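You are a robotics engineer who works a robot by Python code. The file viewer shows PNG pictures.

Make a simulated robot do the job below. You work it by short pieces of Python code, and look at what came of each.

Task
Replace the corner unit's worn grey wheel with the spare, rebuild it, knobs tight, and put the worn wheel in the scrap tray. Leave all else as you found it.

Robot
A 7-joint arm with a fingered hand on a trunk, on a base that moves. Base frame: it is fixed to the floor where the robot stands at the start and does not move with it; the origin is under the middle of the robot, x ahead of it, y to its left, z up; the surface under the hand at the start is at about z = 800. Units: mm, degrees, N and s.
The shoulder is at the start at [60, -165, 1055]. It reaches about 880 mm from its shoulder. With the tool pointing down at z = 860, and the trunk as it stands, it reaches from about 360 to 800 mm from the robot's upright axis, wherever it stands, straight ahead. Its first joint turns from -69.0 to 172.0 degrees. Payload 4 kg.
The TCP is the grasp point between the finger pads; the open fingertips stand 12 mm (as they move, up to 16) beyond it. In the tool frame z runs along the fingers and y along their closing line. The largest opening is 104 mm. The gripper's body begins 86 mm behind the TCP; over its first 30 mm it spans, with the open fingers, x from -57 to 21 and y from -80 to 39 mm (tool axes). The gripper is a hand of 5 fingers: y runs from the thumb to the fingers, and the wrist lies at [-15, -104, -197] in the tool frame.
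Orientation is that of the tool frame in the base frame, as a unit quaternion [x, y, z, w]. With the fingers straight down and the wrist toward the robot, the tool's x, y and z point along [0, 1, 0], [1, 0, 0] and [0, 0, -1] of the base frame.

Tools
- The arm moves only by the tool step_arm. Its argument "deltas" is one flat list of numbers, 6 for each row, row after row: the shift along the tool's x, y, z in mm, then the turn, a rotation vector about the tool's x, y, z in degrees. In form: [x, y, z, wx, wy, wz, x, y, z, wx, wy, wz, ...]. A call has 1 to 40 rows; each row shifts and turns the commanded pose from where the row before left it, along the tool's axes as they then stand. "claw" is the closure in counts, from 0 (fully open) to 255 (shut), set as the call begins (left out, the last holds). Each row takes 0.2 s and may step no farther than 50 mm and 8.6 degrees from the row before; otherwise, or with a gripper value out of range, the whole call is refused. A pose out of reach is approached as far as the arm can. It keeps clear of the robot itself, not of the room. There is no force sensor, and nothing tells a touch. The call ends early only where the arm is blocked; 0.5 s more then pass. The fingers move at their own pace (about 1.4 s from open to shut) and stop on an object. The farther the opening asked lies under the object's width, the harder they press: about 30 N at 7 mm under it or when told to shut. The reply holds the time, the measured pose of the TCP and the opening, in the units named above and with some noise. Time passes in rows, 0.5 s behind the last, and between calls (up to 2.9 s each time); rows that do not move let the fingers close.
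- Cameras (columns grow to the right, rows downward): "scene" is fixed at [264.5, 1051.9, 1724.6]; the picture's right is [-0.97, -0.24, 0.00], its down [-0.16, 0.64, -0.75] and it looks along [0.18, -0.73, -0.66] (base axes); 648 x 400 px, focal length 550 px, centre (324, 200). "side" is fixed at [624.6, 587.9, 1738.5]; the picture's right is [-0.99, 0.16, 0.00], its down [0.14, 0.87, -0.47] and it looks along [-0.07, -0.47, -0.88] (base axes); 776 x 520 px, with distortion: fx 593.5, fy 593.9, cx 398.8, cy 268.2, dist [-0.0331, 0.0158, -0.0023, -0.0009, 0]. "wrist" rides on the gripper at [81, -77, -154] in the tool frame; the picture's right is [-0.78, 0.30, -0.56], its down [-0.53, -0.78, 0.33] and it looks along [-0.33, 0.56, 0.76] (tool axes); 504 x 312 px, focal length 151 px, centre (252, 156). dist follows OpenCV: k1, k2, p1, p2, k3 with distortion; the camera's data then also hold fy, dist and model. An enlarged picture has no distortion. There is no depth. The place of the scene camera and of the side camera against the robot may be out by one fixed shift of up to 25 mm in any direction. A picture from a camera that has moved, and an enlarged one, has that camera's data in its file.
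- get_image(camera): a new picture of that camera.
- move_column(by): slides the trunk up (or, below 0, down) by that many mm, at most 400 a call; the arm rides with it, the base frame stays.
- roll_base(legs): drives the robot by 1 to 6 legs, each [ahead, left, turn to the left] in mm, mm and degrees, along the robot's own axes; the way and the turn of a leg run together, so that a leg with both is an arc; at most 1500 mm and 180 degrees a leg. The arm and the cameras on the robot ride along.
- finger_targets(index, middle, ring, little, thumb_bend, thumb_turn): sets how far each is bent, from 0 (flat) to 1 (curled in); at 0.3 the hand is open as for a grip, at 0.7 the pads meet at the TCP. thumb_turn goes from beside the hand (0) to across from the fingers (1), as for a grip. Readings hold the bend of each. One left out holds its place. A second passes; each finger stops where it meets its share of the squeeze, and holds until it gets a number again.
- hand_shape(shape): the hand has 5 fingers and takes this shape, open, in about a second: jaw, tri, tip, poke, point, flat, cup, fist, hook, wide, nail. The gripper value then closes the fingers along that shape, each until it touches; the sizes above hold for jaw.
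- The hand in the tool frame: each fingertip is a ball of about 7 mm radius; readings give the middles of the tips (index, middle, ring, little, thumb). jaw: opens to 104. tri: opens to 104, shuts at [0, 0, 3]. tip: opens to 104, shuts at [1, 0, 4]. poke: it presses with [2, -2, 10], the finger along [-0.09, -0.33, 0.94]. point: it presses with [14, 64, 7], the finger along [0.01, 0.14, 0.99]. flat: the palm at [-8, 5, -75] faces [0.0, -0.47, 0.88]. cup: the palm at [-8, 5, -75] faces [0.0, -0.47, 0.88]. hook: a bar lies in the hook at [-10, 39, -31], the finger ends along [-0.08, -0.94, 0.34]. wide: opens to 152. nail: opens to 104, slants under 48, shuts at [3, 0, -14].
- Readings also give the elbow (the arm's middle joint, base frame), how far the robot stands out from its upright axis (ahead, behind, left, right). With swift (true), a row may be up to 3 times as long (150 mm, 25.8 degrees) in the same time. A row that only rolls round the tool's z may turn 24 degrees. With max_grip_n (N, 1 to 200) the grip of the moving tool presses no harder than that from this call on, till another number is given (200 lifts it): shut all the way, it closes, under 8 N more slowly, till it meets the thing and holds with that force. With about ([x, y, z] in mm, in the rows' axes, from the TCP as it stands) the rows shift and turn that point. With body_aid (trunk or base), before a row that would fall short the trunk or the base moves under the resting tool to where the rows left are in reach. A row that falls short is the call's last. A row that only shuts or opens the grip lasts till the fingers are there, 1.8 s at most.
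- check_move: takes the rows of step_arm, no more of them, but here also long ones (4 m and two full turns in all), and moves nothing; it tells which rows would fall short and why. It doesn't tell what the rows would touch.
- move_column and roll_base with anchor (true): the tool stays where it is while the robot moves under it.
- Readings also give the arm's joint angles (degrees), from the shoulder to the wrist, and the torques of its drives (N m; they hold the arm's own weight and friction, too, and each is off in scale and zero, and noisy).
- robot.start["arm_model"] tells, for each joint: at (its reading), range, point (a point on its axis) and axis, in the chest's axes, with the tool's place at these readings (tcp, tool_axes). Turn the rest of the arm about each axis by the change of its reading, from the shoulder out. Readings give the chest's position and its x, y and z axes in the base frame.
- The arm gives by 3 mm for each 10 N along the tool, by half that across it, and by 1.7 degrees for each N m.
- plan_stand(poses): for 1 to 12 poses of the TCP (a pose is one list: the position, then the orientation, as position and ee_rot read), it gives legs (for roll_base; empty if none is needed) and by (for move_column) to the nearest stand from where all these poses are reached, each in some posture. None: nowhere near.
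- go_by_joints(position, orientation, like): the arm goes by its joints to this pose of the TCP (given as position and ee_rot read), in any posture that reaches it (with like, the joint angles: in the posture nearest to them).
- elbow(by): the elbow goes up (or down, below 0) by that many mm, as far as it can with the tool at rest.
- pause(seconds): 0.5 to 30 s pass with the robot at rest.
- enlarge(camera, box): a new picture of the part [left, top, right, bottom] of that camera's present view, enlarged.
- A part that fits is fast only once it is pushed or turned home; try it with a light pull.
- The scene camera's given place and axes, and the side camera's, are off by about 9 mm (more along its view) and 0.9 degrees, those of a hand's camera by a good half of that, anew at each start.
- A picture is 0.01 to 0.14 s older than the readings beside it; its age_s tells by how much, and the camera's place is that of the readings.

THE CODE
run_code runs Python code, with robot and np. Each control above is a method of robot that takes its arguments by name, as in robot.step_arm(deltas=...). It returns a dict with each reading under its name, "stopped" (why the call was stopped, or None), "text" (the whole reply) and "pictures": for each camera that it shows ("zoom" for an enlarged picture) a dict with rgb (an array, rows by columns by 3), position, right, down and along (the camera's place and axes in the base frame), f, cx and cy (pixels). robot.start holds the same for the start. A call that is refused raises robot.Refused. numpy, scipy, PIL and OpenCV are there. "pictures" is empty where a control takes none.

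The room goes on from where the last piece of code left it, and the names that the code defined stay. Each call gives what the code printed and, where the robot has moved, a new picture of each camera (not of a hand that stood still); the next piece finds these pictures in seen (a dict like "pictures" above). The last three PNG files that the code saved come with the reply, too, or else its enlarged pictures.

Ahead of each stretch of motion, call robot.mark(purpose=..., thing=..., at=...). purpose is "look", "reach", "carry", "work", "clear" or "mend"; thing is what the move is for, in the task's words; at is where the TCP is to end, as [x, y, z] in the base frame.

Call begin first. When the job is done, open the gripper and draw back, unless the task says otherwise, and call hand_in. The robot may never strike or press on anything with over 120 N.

Request:
begin()

```text
The code runs in /workdir/runs/start0.
clock: 0.0
position: [303.9, 181.5, 981.0]
ee_rot: [0.707, 0.707, -0.001, 0.0]
finger_gap: 103.9
shape: jaw
bend: [0.3, 0.3, 0.3, 0.3, 0.3, 0.97]
fingertips: [[6.2, 58.0, 3.1], [-11.3, 58.7, 4.3], [-27.5, 59.3, 0.0], [-43.5, 56.9, -19.3], [-0.9, -59.4, 2.1]]
joint angles: [123.6, -5.4, -85.2, 116.7, -90.8, 96.1, -58.1]
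joint torques: [12.5, 4.29, 6.98, -3.61, -0.58, 0.52, -0.09]
elbow: [338.0, -114.6, 1243.6]
trunk travel left (down, up): [-550.0, 360.0]
robot x, y, heading: [1.4, 2.3, 0.0]
stands out: [422.0, 240.0, 240.0, 240.0]
chest position: [1.6, -0.6, 1054.8]
chest axes: [[1.0, 0.0, -0.0019], [0.0, 1.0, 0.0003], [0.0019, -0.0003, 1.0]]
at 0 s; pictures: scene, wrist, side
```

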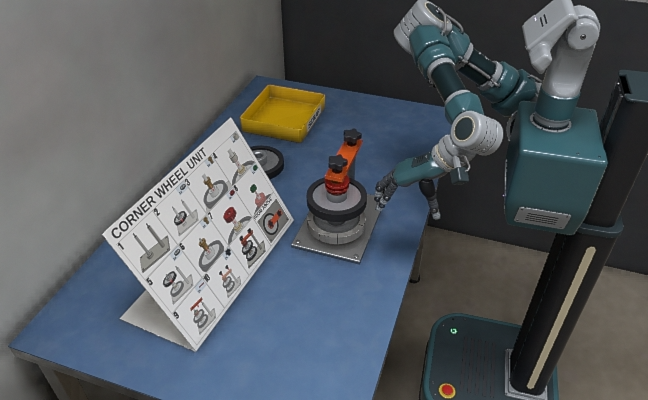

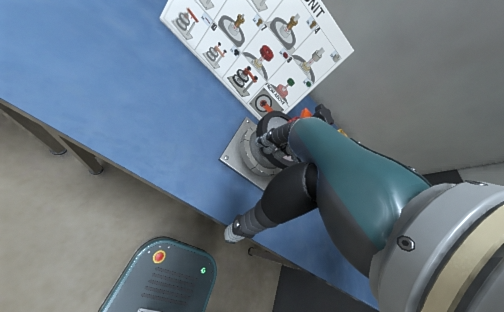

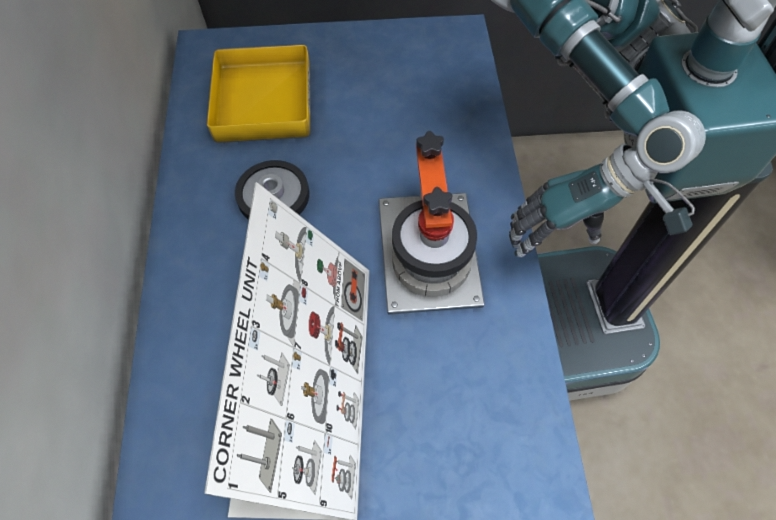

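```python
import numpy as np, json
from PIL import Image
print({k:v for k,v in robot.start.items() if k not in('pictures','text')})
for k,p in robot.start['pictures'].items():
    print(k,{a:b for a,b in p.items() if a!='rgb'})
def save(p,name):
    Image.fromarray(p['rgb']).save(name)
def zoom(cam,box,name):
    r=robot.enlarge(camera=cam,box=box)
    p=r['pictures']['zoom']
    save(p,name)
    print(name,p['rgb'].shape)
    return p
z1=zoom('scene',[95,110,305,360],'z1.png')
z2=zoom('side',[200,180,380,520],'z2.png')
z3=zoom('scene',[280,115,400,270],'z3.png')
```

```text
{'stopped': None, 'clock': 0.0, 'position': [303.9, 181.5, 981.0], 'ee_rot': [0.707, 0.707, -0.001, 0.0], 'finger_gap': 103.9, 'shape': 'jaw', 'bend': [0.3, 0.3, 0.3, 0.3, 0.3, 0.97], 'fingertips': [[6.2, 58.0, 3.1], [-11.3, 58.7, 4.3], [-27.5, 59.3, 0.0], [-43.5, 56.9, -19.3], [-0.9, -59.4, 2.1]], 'joint angles': [123.6, -5.4, -85.2, 116.7, -90.8, 96.1, -58.1], 'joint torques': [12.5, 4.29, 6.98, -3.61, -0.58, 0.52, -0.09], 'elbow': [338.0, -114.6, 1243.6], 'trunk travel left (down, up)': [-550.0, 360.0], 'robot x, y, heading': [1.4, 2.3, 0.0], 'stands out': [422.0, 240.0, 240.0, 240.0], 'chest position': [1.6, -0.6, 1054.8], 'chest axes': [[1.0, 0.0, -0.0019], [0.0, 1.0, 0.0003], [0.0019, -0.0003, 1.0]], 'arm_model': {'at': [123.64, -5.43, -85.24, 116.68, -90.76, 96.06, -58.08], 'range': [[-66.0, 170.0], [-23.0, 147.0], [-147.0, 147.0], [2.0, 144.0], [-164.0, 164.0], [-115.0, 115.0], [-172.0, 172.0]], 'point': [[58.0, -94.7, 0.0], [58.0, -164.7, 0.1], [142.4, -155.0, 56.5], [336.9, -112.6, 188.4], [301.1, -15.6, 174.5], [196.0, 168.0, 123.7], [229.2, 168.0, 79.8]], 'axis': [[0.0, -1.0, 0.0003], [0.5556, -0.0002, -0.8314], [0.8277, 0.0948, 0.5531], [-0.5472, -0.0824, 0.833], [-0.483, 0.8439, -0.2337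], [-0.6763, -0.529, -0.5126], [0.6041, -0.0002, -0.7969]], 'slides': [False, False, False, False, False, False, False], 'tcp': [301.0, 183.0, -73.3], 'tool_axes': [[-0.0001, 1.0, -0.0003], [1.0, 0.0001, 0.0029], [0.0029, -0.0003, -1.0]]}}
scene {'position': array([ 264.5, 1051.9, 1724.6]), 'right': array([-0.9708, -0.2399,  0.    ]), 'down': array([-0.1573,  0.6366, -0.7549]), 'along': array([ 0.1811, -0.7329, -0.6558]), 'f': 549.5, 'cx': 324.0, 'cy': 200.0, 'age_s': 0.096}
wrist {'position': array([ 228.4,  262.8, 1136.9]), 'right': array([ 0.2986, -0.7749,  0.5571]), 'down': array([-0.7764, -0.5367, -0.3304]), 'along': array([ 0.5551, -0.3338, -0.7619]), 'f': 150.8, 'cx': 252.0, 'cy': 156.0, 'age_s': 0.03}
side {'position': array([ 624.6,  587.9, 1738.5]), 'right': array([-0.9879,  0.1552,  0.    ]), 'down': array([ 0.1367,  0.8704, -0.4731]), 'along': array([-0.0734, -0.4673, -0.881 ]), 'f': 593.5, 'cx': 398.8, 'cy': 268.2, 'fy': 593.9, 'dist': array([-0.0331,  0.0158, -0.0023, -0.0009,  0.    ]), 'model': 'radial', 'age_s': 0.052}
z1.png (400, 648, 3)
z2.png (519, 776, 3)
z3.png (400, 648, 3)
at 0 s; pictures: z1.png, z2.png, z3.png
```

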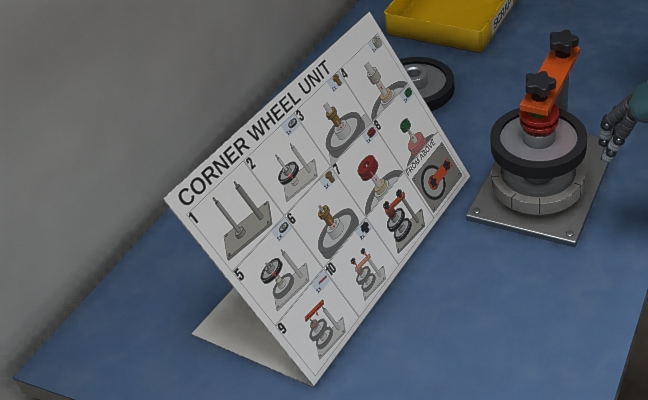

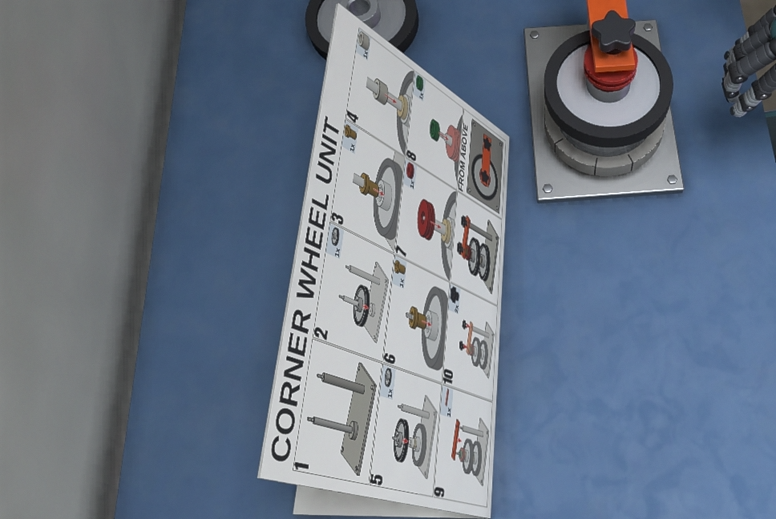

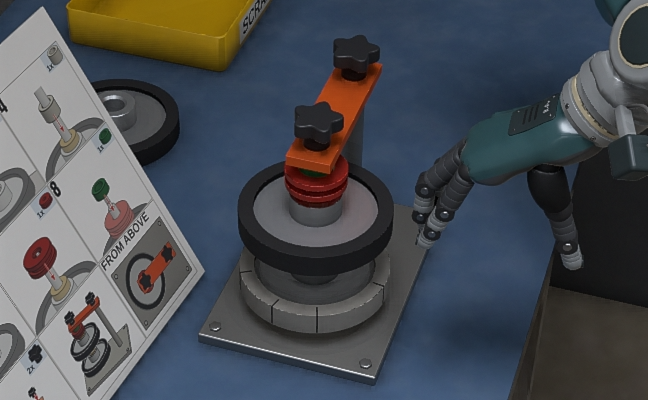

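```python
import cv2
def ray(p,u,v):
    x=(u-p['cx'])/p['f']; y=(v-p['cy'])/p.get('fy',p['f'])
    if 'dist' in p and p['dist'] is not None:
        K=np.array([[p['f'],0,p['cx']],[0,p.get('fy',p['f']),p['cy']],[0,0,1]])
        x,y=cv2.undistortPoints(np.array([[[u,v]]],float),K,np.array(p['dist']))[0,0]
    d=x*np.array(p['right'])+y*np.array(p['down'])+np.array(p['along'])
    return np.array(p['position'],float),d/np.linalg.norm(d)
def proj(p,X):
    X=np.atleast_2d(np.array(X,float))-p['position']
    c=np.stack([X@p['right'],X@p['down'],X@p['along']],1)
    x=c[:,0]/c[:,2];y=c[:,1]/c[:,2]
    if 'dist' in p and p['dist'] is not None:
        k1,k2,p1,p2,k3=p['dist'];r2=x*x+y*y;ra=1+k1*r2+k2*r2*r2+k3*r2**3
        x,y=x*ra+2*p1*x*y+p2*(r2+2*x*x), y*ra+p1*(r2+2*y*y)+2*p2*x*y
    return np.stack([x*p['f']+p['cx'],y*p.get('fy',p['f'])+p['cy']],1)
def atz(p,u,v,z):
    o,d=ray(p,u,v); return o+d*(z-o[2])/d[2]
def tri(obs):
    A=np.zeros((3,3));b=np.zeros(3)
    rs=[ray(*o) for o in obs]
    for o,d in rs:
        M=np.eye(3)-np.outer(d,d);A+=M;b+=M@o
    X=np.linalg.solve(A,b)
    return X,[round(float(np.linalg.norm(np.cross(X-o,d))),1) for o,d in rs]
S0=robot.start['pictures']['scene'];D0=robot.start['pictures']['side']
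print({a:b for a,b in z1.items() if a!='rgb'})
# board corners
cs=[tri([(z1,164,199),(z2,259,477)]),tri([(z1,371,11),(z2,337,4)]),tri([(z1,470,176),(z2,509,136)]),tri([(z1,313,386),(z2,492,517)])]
for c in cs: print(c)
def rect(cam,boxes,corners,W=1500,H=1000):
    out=np.zeros((H,W,3),np.float32);wt=np.zeros((H,W,1),np.float32)
    p0=S0 if cam=='scene' else D0
    a,b,c,d=corners
    uu,vv=np.meshgrid(np.linspace(0,1,W),np.linspace(0,1,H))
    X=(a[None,None]*((1-uu)*(1-vv))[...,None]+b*(uu*(1-vv))[...,None]+c*(uu*vv)[...,None]+d*((1-uu)*vv)[...,None]).reshape(-1,3)
    for bx in boxes:
        p=robot.enlarge(camera=cam,box=bx)['pictures']['zoom']
        uv=proj(p,X).reshape(H,W,2).astype(np.float32)
        im=cv2.remap(p['rgb'],uv[...,0],uv[...,1],cv2.INTER_CUBIC)
        h,w=p['rgb'].shape[:2]
        m=((uv[...,0]>2)&(uv[...,0]<w-3)&(uv[...,1]>2)&(uv[...,1]<h-3))[...,None]
        out+=im*m;wt+=m
    return (out/np.maximum(wt,1)).astype(np.uint8)
boxes=[[x,y,x+108,y+66] for x in (95,190) for y in (110,170,230,290)]
im=rect('scene',boxes,[c[0] for c in cs])
Image.fromarray(im).save('man.png')
```

```text
{'position': array([ 264.5, 1051.9, 1724.6]), 'right': array([-0.9708, -0.2399,  0.    ]), 'down': array([-0.1573,  0.6366, -0.7549]), 'along': array([ 0.1811, -0.7329, -0.6558]), 'f': 879.2, 'cx': 518.4, 'cy': 144.0, 'age_s': 0.096}
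(array([ 825.22997174,  461.63902752, 1027.07666798]), [2.9, 2.9])
(array([ 750.32213739,   21.59499782, 1013.53299742]), [5.5, 5.5])
(array([595.96896551,  51.0370912 , 740.28479666]), [2.8, 2.8])
(array([672.54235793, 490.89328769, 758.54717089]), [0.2, 0.2])
at 0 s; pictures: man.png
```

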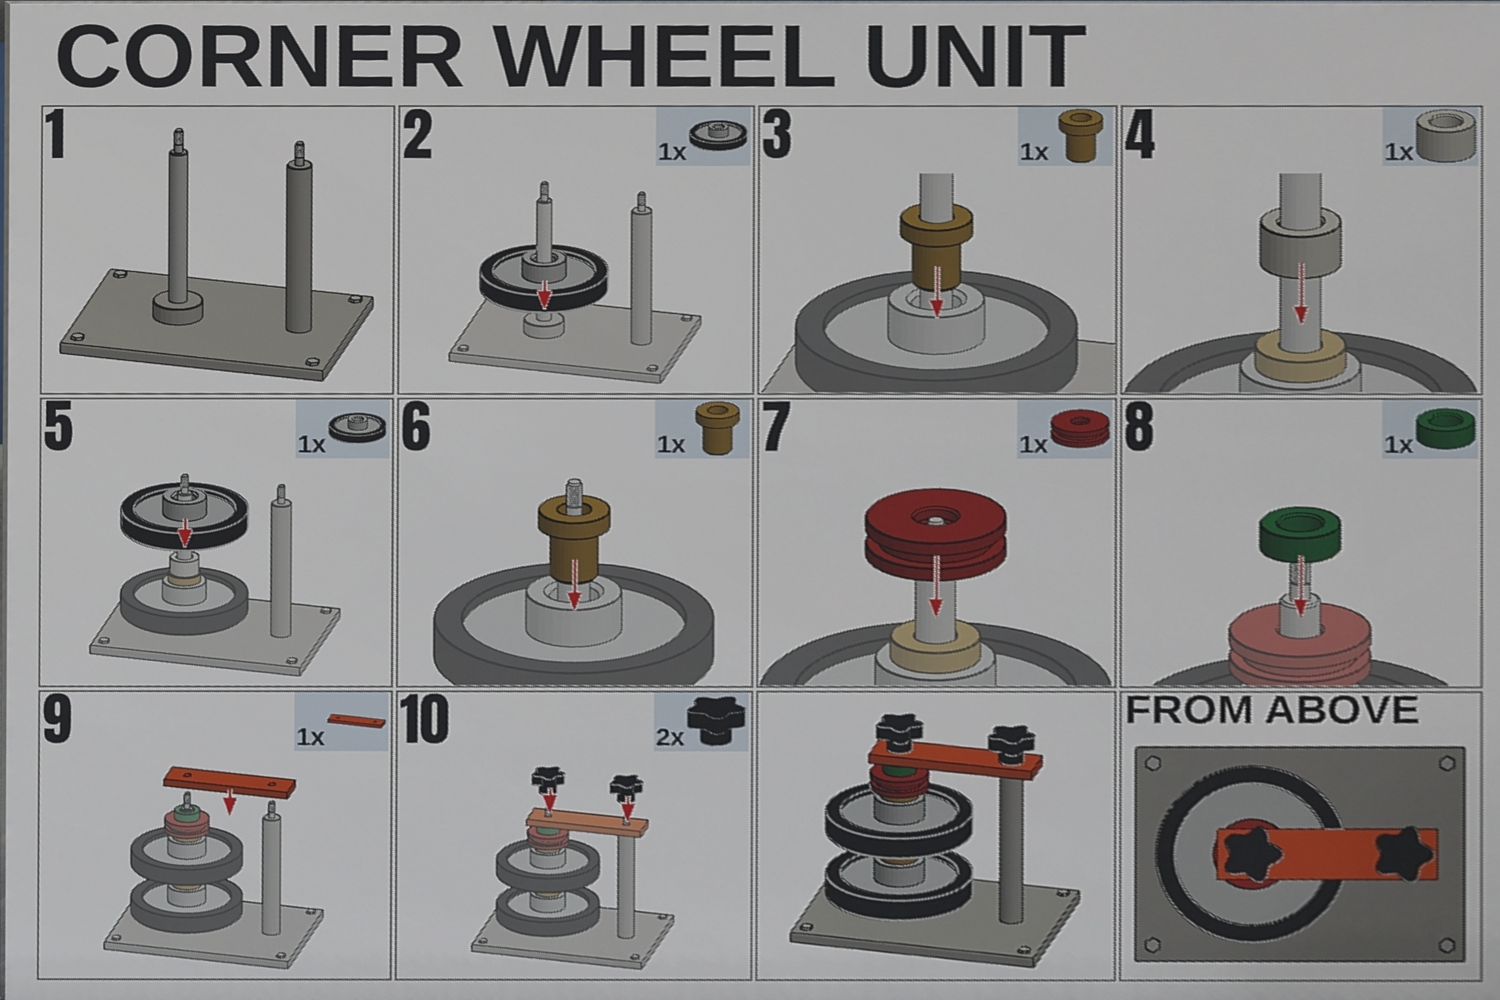

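```python
za=zoom('scene',[285,120,393,265],'za.png')
zb=zoom('side',[370,120,500,320],'zb.png')
zc=zoom('side',[210,140,340,227],'zc.png')
```

```text
za.png (400, 648, 3)
zb.png (519, 776, 3)
zc.png (519, 776, 3)
at 0 s; pictures: za.png, zb.png, zc.png
```

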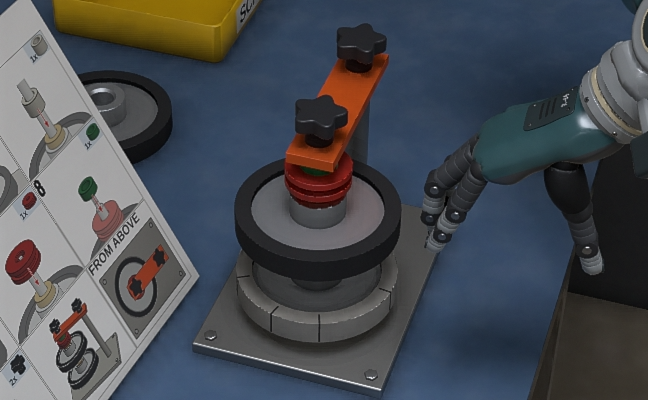

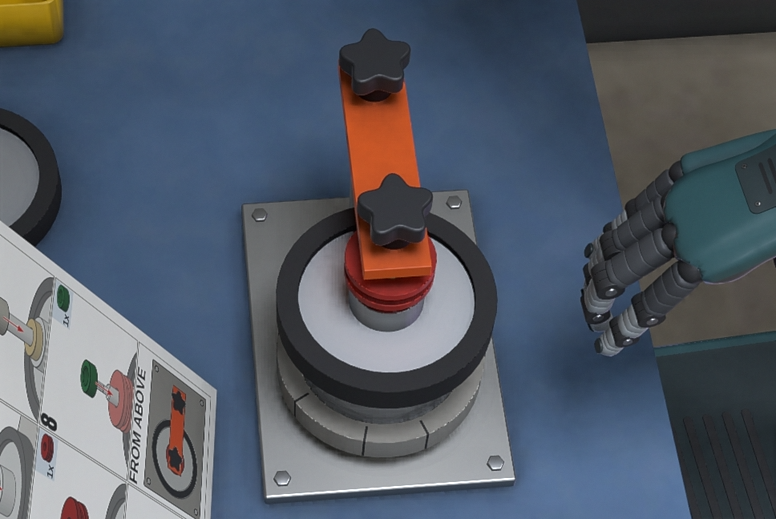

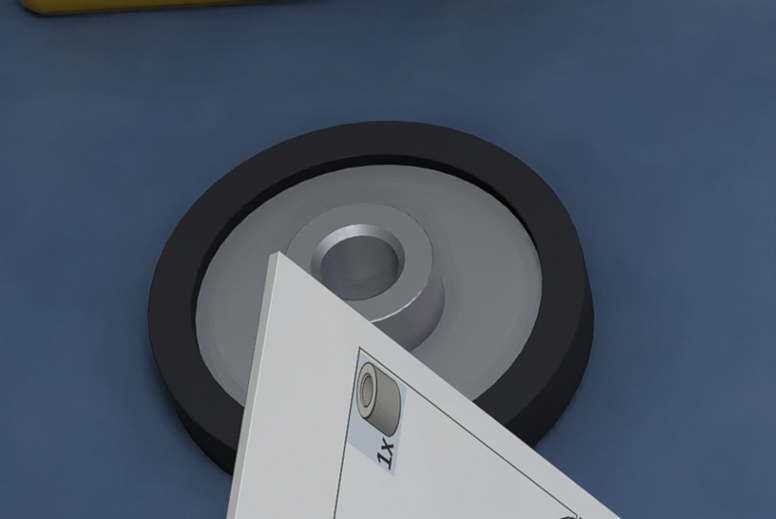

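```python
def mosaic(cam,box,name=None,k=6,n=1,gain=1.0):
    # returns undistorted virtual picture with k x focal
    p0=S0 if cam=='scene' else D0
    W0,H0=(648,400) if cam=='scene' else (776,520)
    tw,th=W0/k,H0/k
    l,t,r,b=box
    W=int((r-l)*k);H=int((b-t)*k)
    V={'position':p0['position'],'right':p0['right'],'down':p0['down'],'along':p0['along'],'f':p0['f']*k,'cx':(p0['cx']-l)*k,'cy':(p0['cy']-t)*k,'cam':cam}
    out=np.zeros((H,W,3),np.float32);wt=np.zeros((H,W,1),np.float32)
    nx=int(np.ceil((r-l)/(tw-8)-1e-6)) if (r-l)>tw-6 else 1; ny=int(np.ceil((b-t)/(th-8)-1e-6)) if (b-t)>th-6 else 1
    xs=np.linspace(l-3,r+3-tw,nx) if nx>1 else [(l+r-tw)/2]
    ys=np.linspace(t-3,b+3-th,ny) if ny>1 else [(t+b-th)/2]
    uu,vv=np.meshgrid(np.arange(W,dtype=np.float32),np.arange(H,dtype=np.float32))
    for x in xs:
      for y in ys:
        x=min(max(x,0),W0-tw);y=min(max(y,0),H0-th)
        for _ in range(n):
            p=robot.enlarge(camera=cam,box=[float(x),float(y),float(x+tw),float(y+th)])['pictures']['zoom']
            U=((uu-V['cx'])/V['f']*p['f']+p['cx']).astype(np.float32);Vv=((vv-V['cy'])/V['f']*p.get('fy',p['f'])+p['cy']).astype(np.float32)
            im=cv2.remap(p['rgb'],U,Vv,cv2.INTER_LINEAR)
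            h,w=p['rgb'].shape[:2]
            m=np.clip(np.minimum(np.minimum(U-1,w-2-U),np.minimum(Vv-1,h-2-Vv))/20,0,1)[...,None]
            out+=im*m;wt+=m
    V['rgb']=np.clip(out/np.maximum(wt,1e-6)*gain,0,255).astype(np.uint8)
    if name: save(V,name)
    return V
p=robot.enlarge(camera='side',box=[380,130,380+129.33,130+86.67])['pictures']['zoom'];print({a:b for a,b in p.items() if a!='rgb'})
MS=mosaic('scene',[280,120,450,270],'ms.png',gain=1.4)
MD=mosaic('side',[370,120,620,320],'md.png',gain=1.2)
```

```text
{'position': array([ 624.6,  587.9, 1738.5]), 'right': array([-0.9879,  0.1552,  0.    ]), 'down': array([ 0.1367,  0.8704, -0.4731]), 'along': array([-0.0734, -0.4673, -0.881 ]), 'f': 3550.5, 'cx': 112.8, 'cy': 827.3, 'age_s': 0.052}
at 0 s; pictures: ms.png, md.png
```

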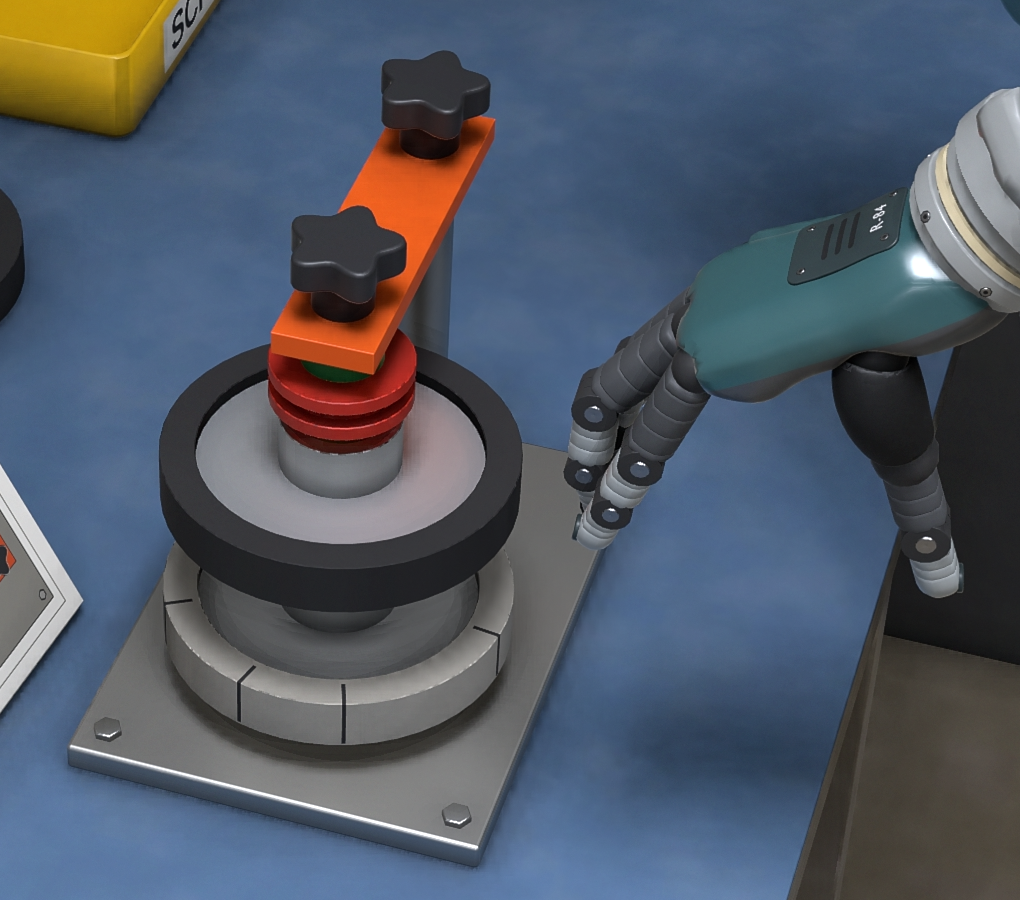

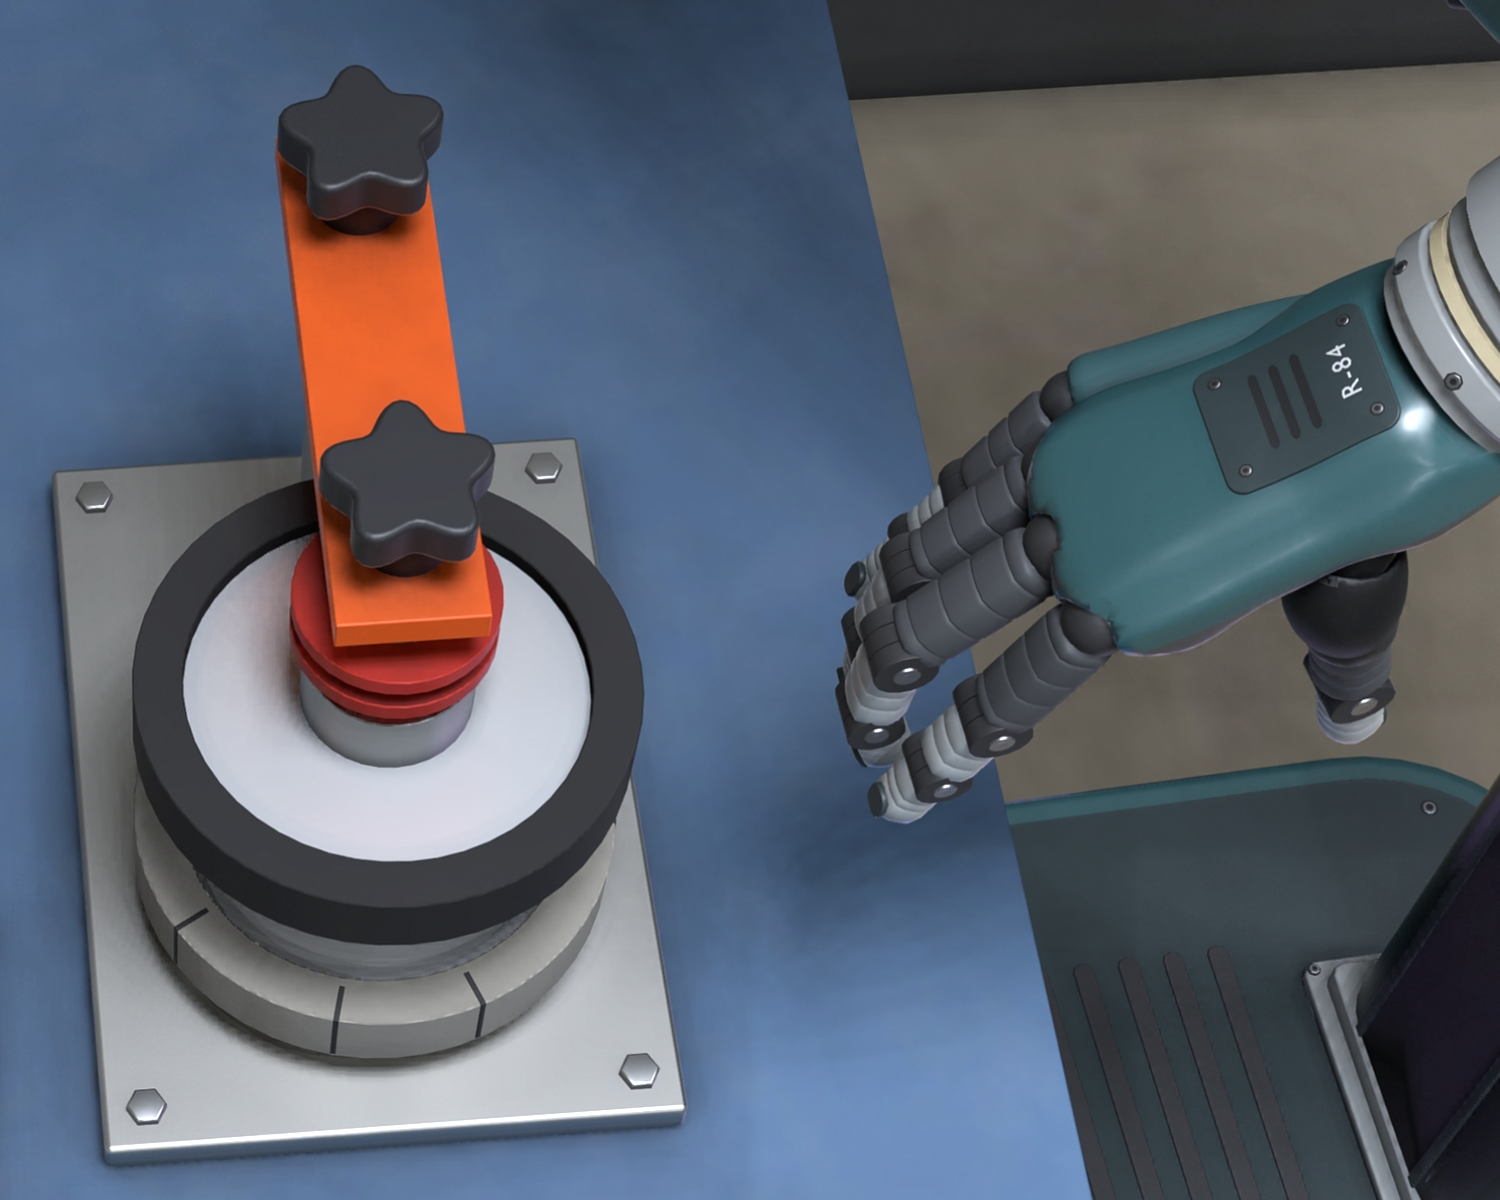

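```python
np.set_printoptions(precision=2,suppress=True,linewidth=160)
from scipy.spatial.transform import Rotation as Rot
pts={'boltFL':((107,727),(146,1105)),'boltFR':((456,814),(639,1069)),'barFL':((272,333),(335,626)),'barFR':((376,355),(491,617)),
'barFLb':((272,350),(335,646)),'barFRb':((376,374),(491,636)),
'k1':((348,240),(408,469)),'k2':((436,83),(361,127)),
's1':((802,271),(1245,470)),'s2':((811,229),(1214,384)),'s3':((897,194),(1343,321)),'s4':((893,238),(1377,408)),
'iPIP':((640,470),(1001,742)),'iDIP':((610,516),(946,790)),'mPIP':((593,413),(907,675)),'mDIP':((583,476),(877,734)),'tIP':((926,545),(1364,706)),
'w1':((925,216),(1400,267)),'w2':((986,292),(1454,380)),'itip':((594,533),(900,800)),'ttip':((937,577),(1348,715)),
'plFL':((70,745),(108,1148)),'plFR':((478,847),(683,1106)),'plFLb':((70,765),(107,1165)),'plFRb':((478,866),(683,1124))}
for k,(a,b) in pts.items():
    print(k,*tri([(MS,*a),(MD,*b)]))
R0=Rot.from_quat(robot.start['ee_rot']).as_matrix();P0=np.array(robot.start['position'])
for t in robot.start['fingertips']: print(P0+R0@t)
W0=mosaic if False else None
zw=zoom('wrist',[200,70,368,174],'zw.png')
```

```text
boltFL [560.05 135.96 753.77] [2.7, 2.7]
boltFR [409.84 147.49 752.42] [1.7, 1.7]
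barFL [501.1   88.81 936.29] [2.1, 2.1]
barFR [459.44  92.41 936.25] [2.1, 2.1]
barFLb [500.92  90.34 929.  ] [2.3, 2.3]
barFRb [458.99  93.2  927.72] [2.0, 2.0]
k1 [477.85  61.39 964.95] [2.1, 2.1]
k2 [468.1  -59.28 959.1 ] [2.2, 2.2]
s1 [ 301.12  150.89 1049.76] [0.6, 0.6]
s2 [ 300.92  125.54 1049.17] [0.5, 0.5]
s3 [ 274.29  124.96 1067.87] [0.8, 0.8]
s4 [ 273.37  149.23 1066.88] [1.2, 1.2]
iPIP [347.19 168.62 966.52] [0.8, 0.8]
iDIP [356.26 167.07 941.76] [0.6, 0.6]
mPIP [367.63 149.23 972.78] [0.8, 0.8]
mDIP [369.45 147.69 941.5 ] [0.8, 0.8]
tIP [245.24 163.17 948.53] [0.5, 0.5]
w1 [ 259.3   113.58 1060.11] [7.0, 7.0]
w2 [ 238.3   125.81 1035.37] [1.4, 1.4]
itip [362.73 158.6  924.43] [1.1, 1.1]
ttip [239.23 152.78 925.33] [0.4, 0.4]
plFL [573.2  146.65 750.43] [2.9, 2.9]
plFR [398.38 160.2  749.15] [1.9, 1.9]
plFLb [573.67 146.98 738.78] [3.1, 3.1]
plFRb [397.66 162.28 740.3 ] [1.9, 1.9]
[361.9  187.7  977.81]
[362.59 170.19 976.63]
[363.2  154.   980.96]
[ 360.83  138.03 1000.28]
[244.5  180.6  978.99]
zw.png (312, 504, 3)
at 0 s; pictures: zw.png
```

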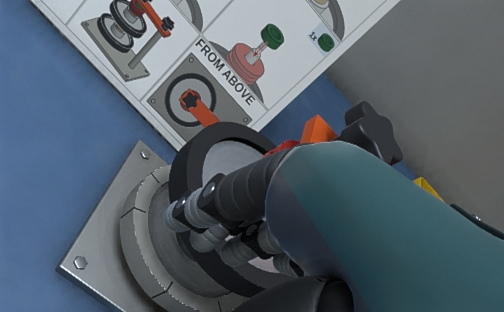

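```python
MS2=mosaic('scene',[205,60,455,195],'ms2.png',gain=1.4)
MD2=mosaic('side',[165,5,335,235],'md2.png',gain=1.2)
```

```text
at 0 s; pictures: ms2.png, md2.png
```

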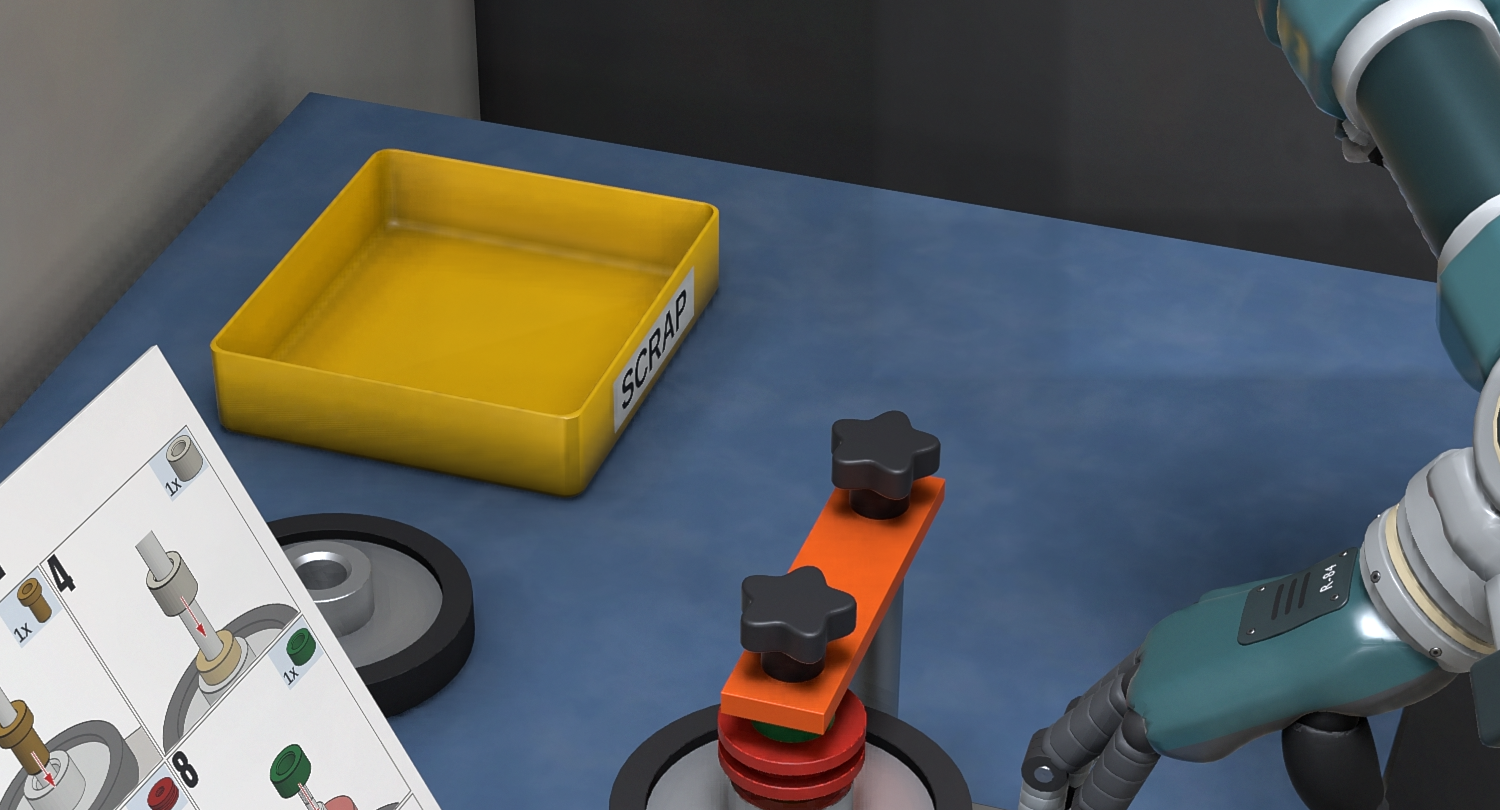

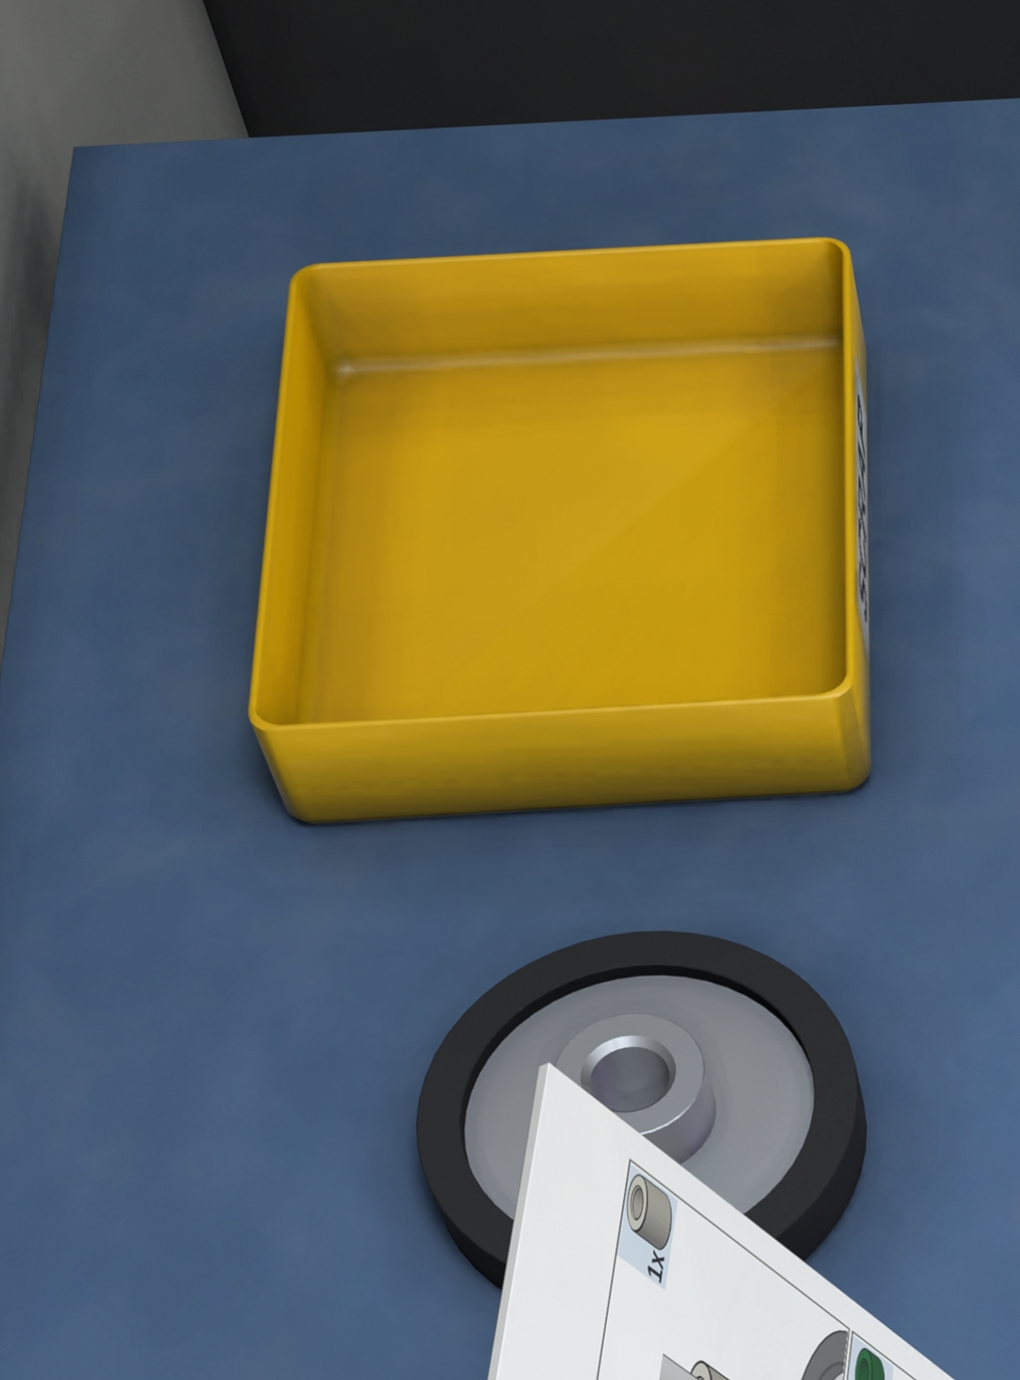

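```python
MS3=mosaic('scene',[385,3,635,245],'ms3.png',gain=1.3)
MD3=mosaic('side',[470,3,773,245],'md3.png',gain=1.2)
```

```text
at 0 s; pictures: ms3.png, md3.png
```

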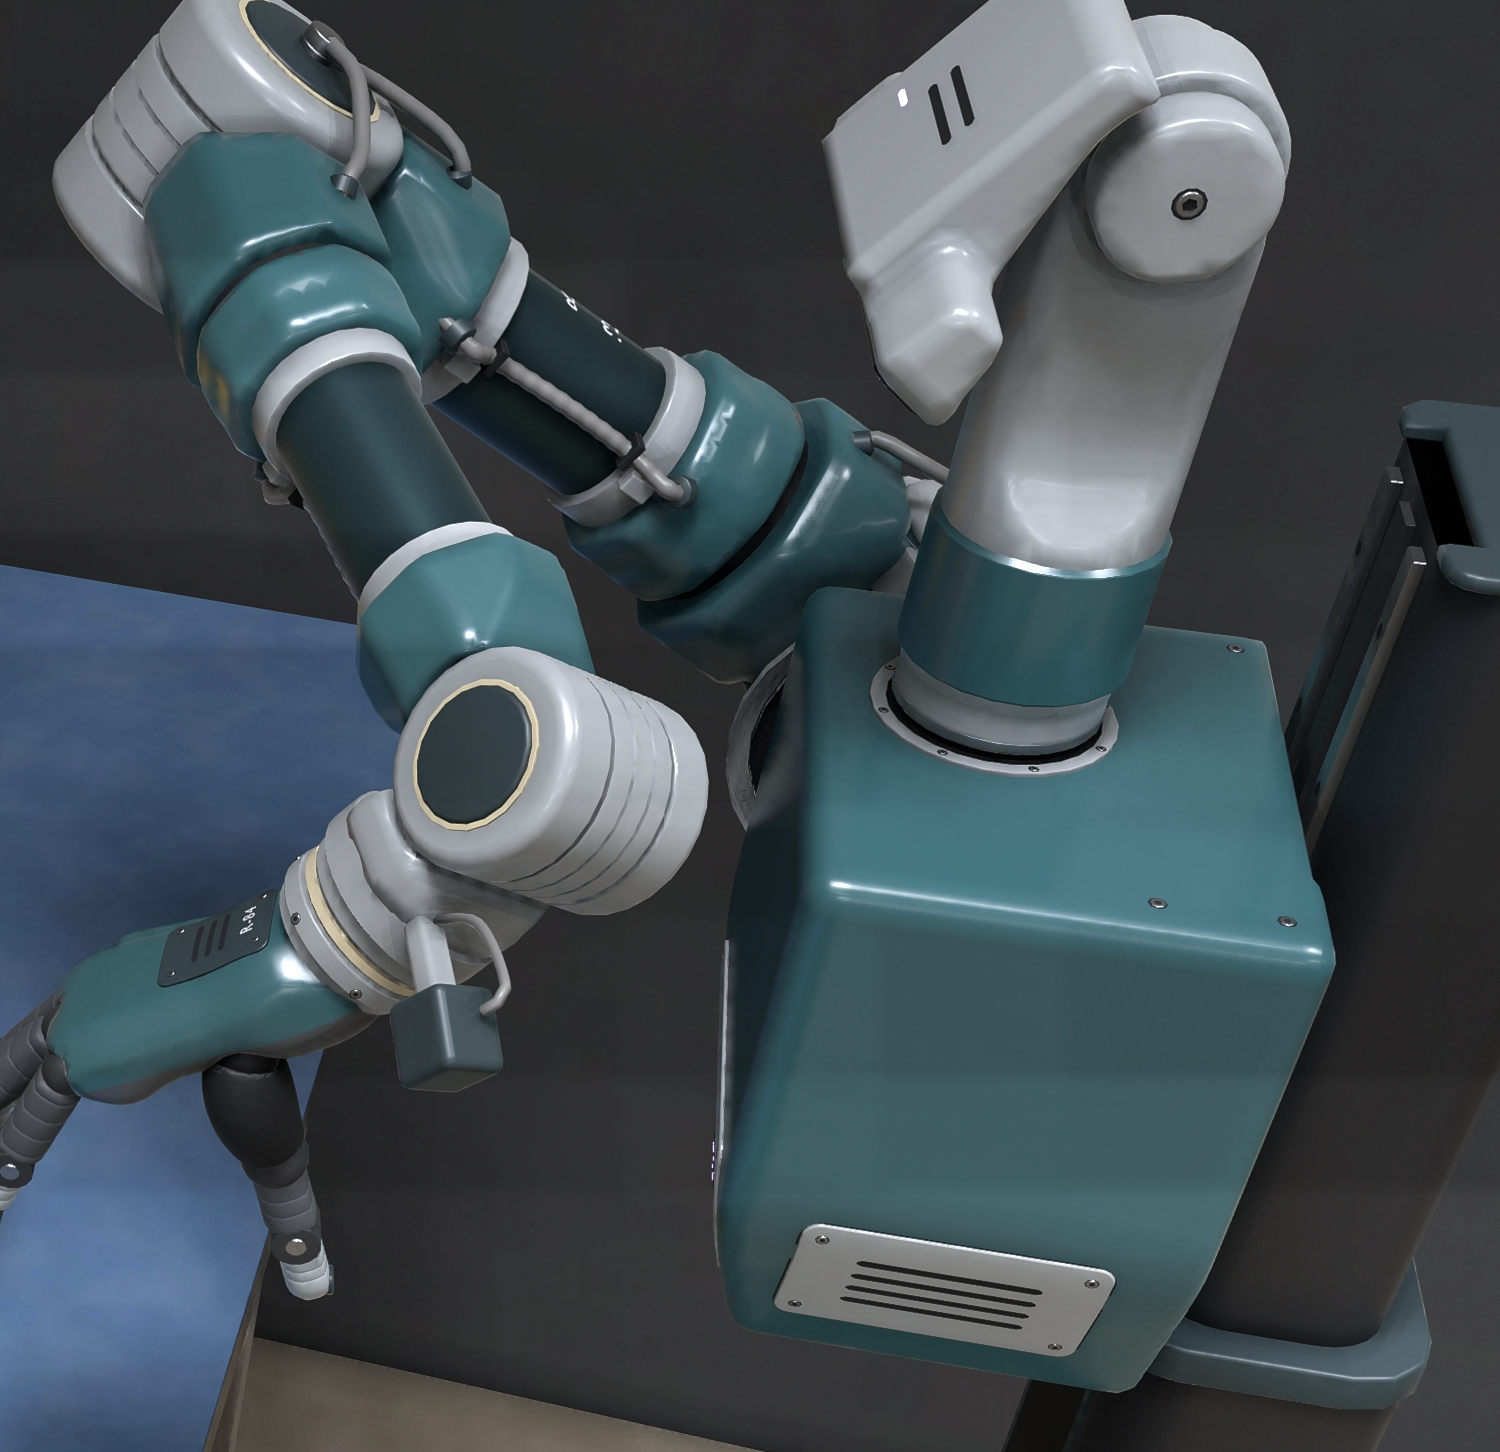

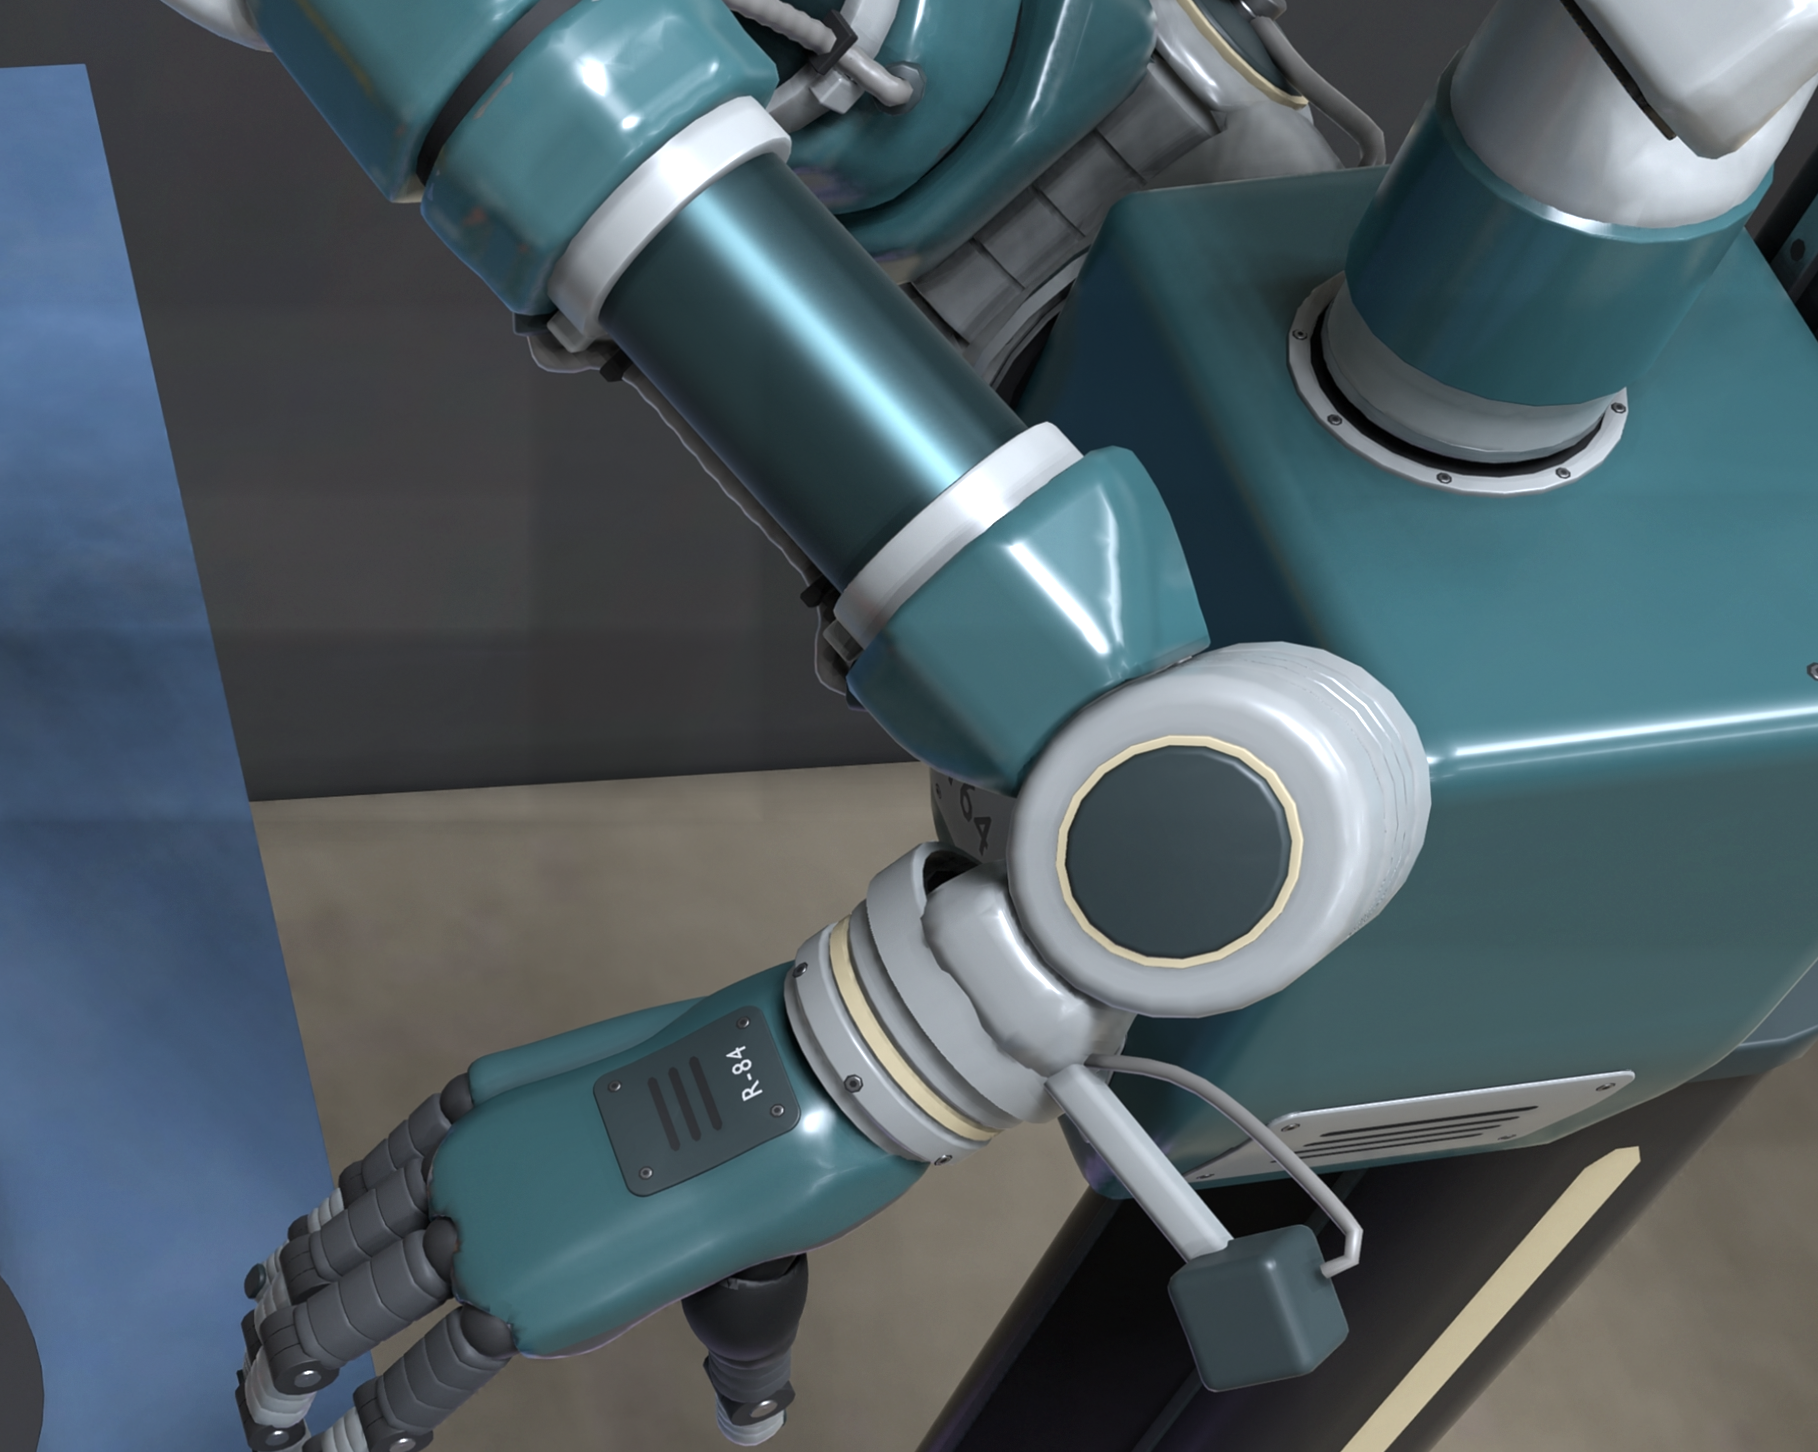

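```python
def wmosaic(box,name=None,k=6,gain=1.0,n=1):
    W0,H0=504,312;tw,th=W0/k,H0/k
    l,t,r,b=box;W=int((r-l)*k);H=int((b-t)*k)
    out=np.zeros((H,W,3),np.float32);wt=np.zeros((H,W,1),np.float32)
    nx=int(np.ceil((r-l+6-tw)/(tw-8)))+1 if (r-l)>tw-6 else 1; ny=int(np.ceil((b-t+6-th)/(th-8)))+1 if (b-t)>th-6 else 1
    xs=np.linspace(l-3,r+3-tw,nx) if nx>1 else [(l+r-tw)/2]
    ys=np.linspace(t-3,b+3-th,ny) if ny>1 else [(t+b-th)/2]
    uu,vv=np.meshgrid(np.arange(W,dtype=np.float32),np.arange(H,dtype=np.float32))
    V=None;ps=[]
    for x in xs:
      for y in ys:
        x=min(max(x,0),W0-tw);y=min(max(y,0),H0-th)
        for _ in range(n):
            rr=robot.enlarge(camera='wrist',box=[float(x),float(y),float(x+tw),float(y+th)]);p=rr['pictures']['zoom']
            ps.append(p)
            if V is None:
                V={'position':p['position'],'right':p['right'],'down':p['down'],'along':p['along'],'f':150.8*k,'cx':(252-l)*k,'cy':(156-t)*k,'cam':'wrist'}
            U=((uu-V['cx'])/V['f']*p['f']+p['cx']).astype(np.float32);Vv=((vv-V['cy'])/V['f']*p['f']+p['cy']).astype(np.float32)
            im=cv2.remap(p['rgb'],U,Vv,cv2.INTER_LINEAR)
            h,w=p['rgb'].shape[:2]
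            m=np.clip(np.minimum(np.minimum(U-1,w-2-U),np.minimum(Vv-1,h-2-Vv))/20,0,1)[...,None]
            out+=im*m;wt+=m
    for kk in('position','right','down','along'): V[kk]=np.mean([p[kk] for p in ps],0)
    V['rgb']=np.clip(out/np.maximum(wt,1e-6)*gain,0,255).astype(np.uint8)
    if name: save(V,name)
    return V
MW=wmosaic([150,3,365,255],'mw.png',gain=1.2)
MS4=mosaic('scene',[5,215,215,365],'ms4.png',gain=1.3)
MD4=mosaic('side',[195,400,375,517],'md4.png',gain=1.1)
r=robot.get_image(camera='wrist');print({k:v for k,v in r.items() if k not in('pictures',)})
```

```text
{'stopped': None, 'text': 'taken', 'taken': ''}
at 0 s; pictures: mw.png, ms4.png, md4.png
```

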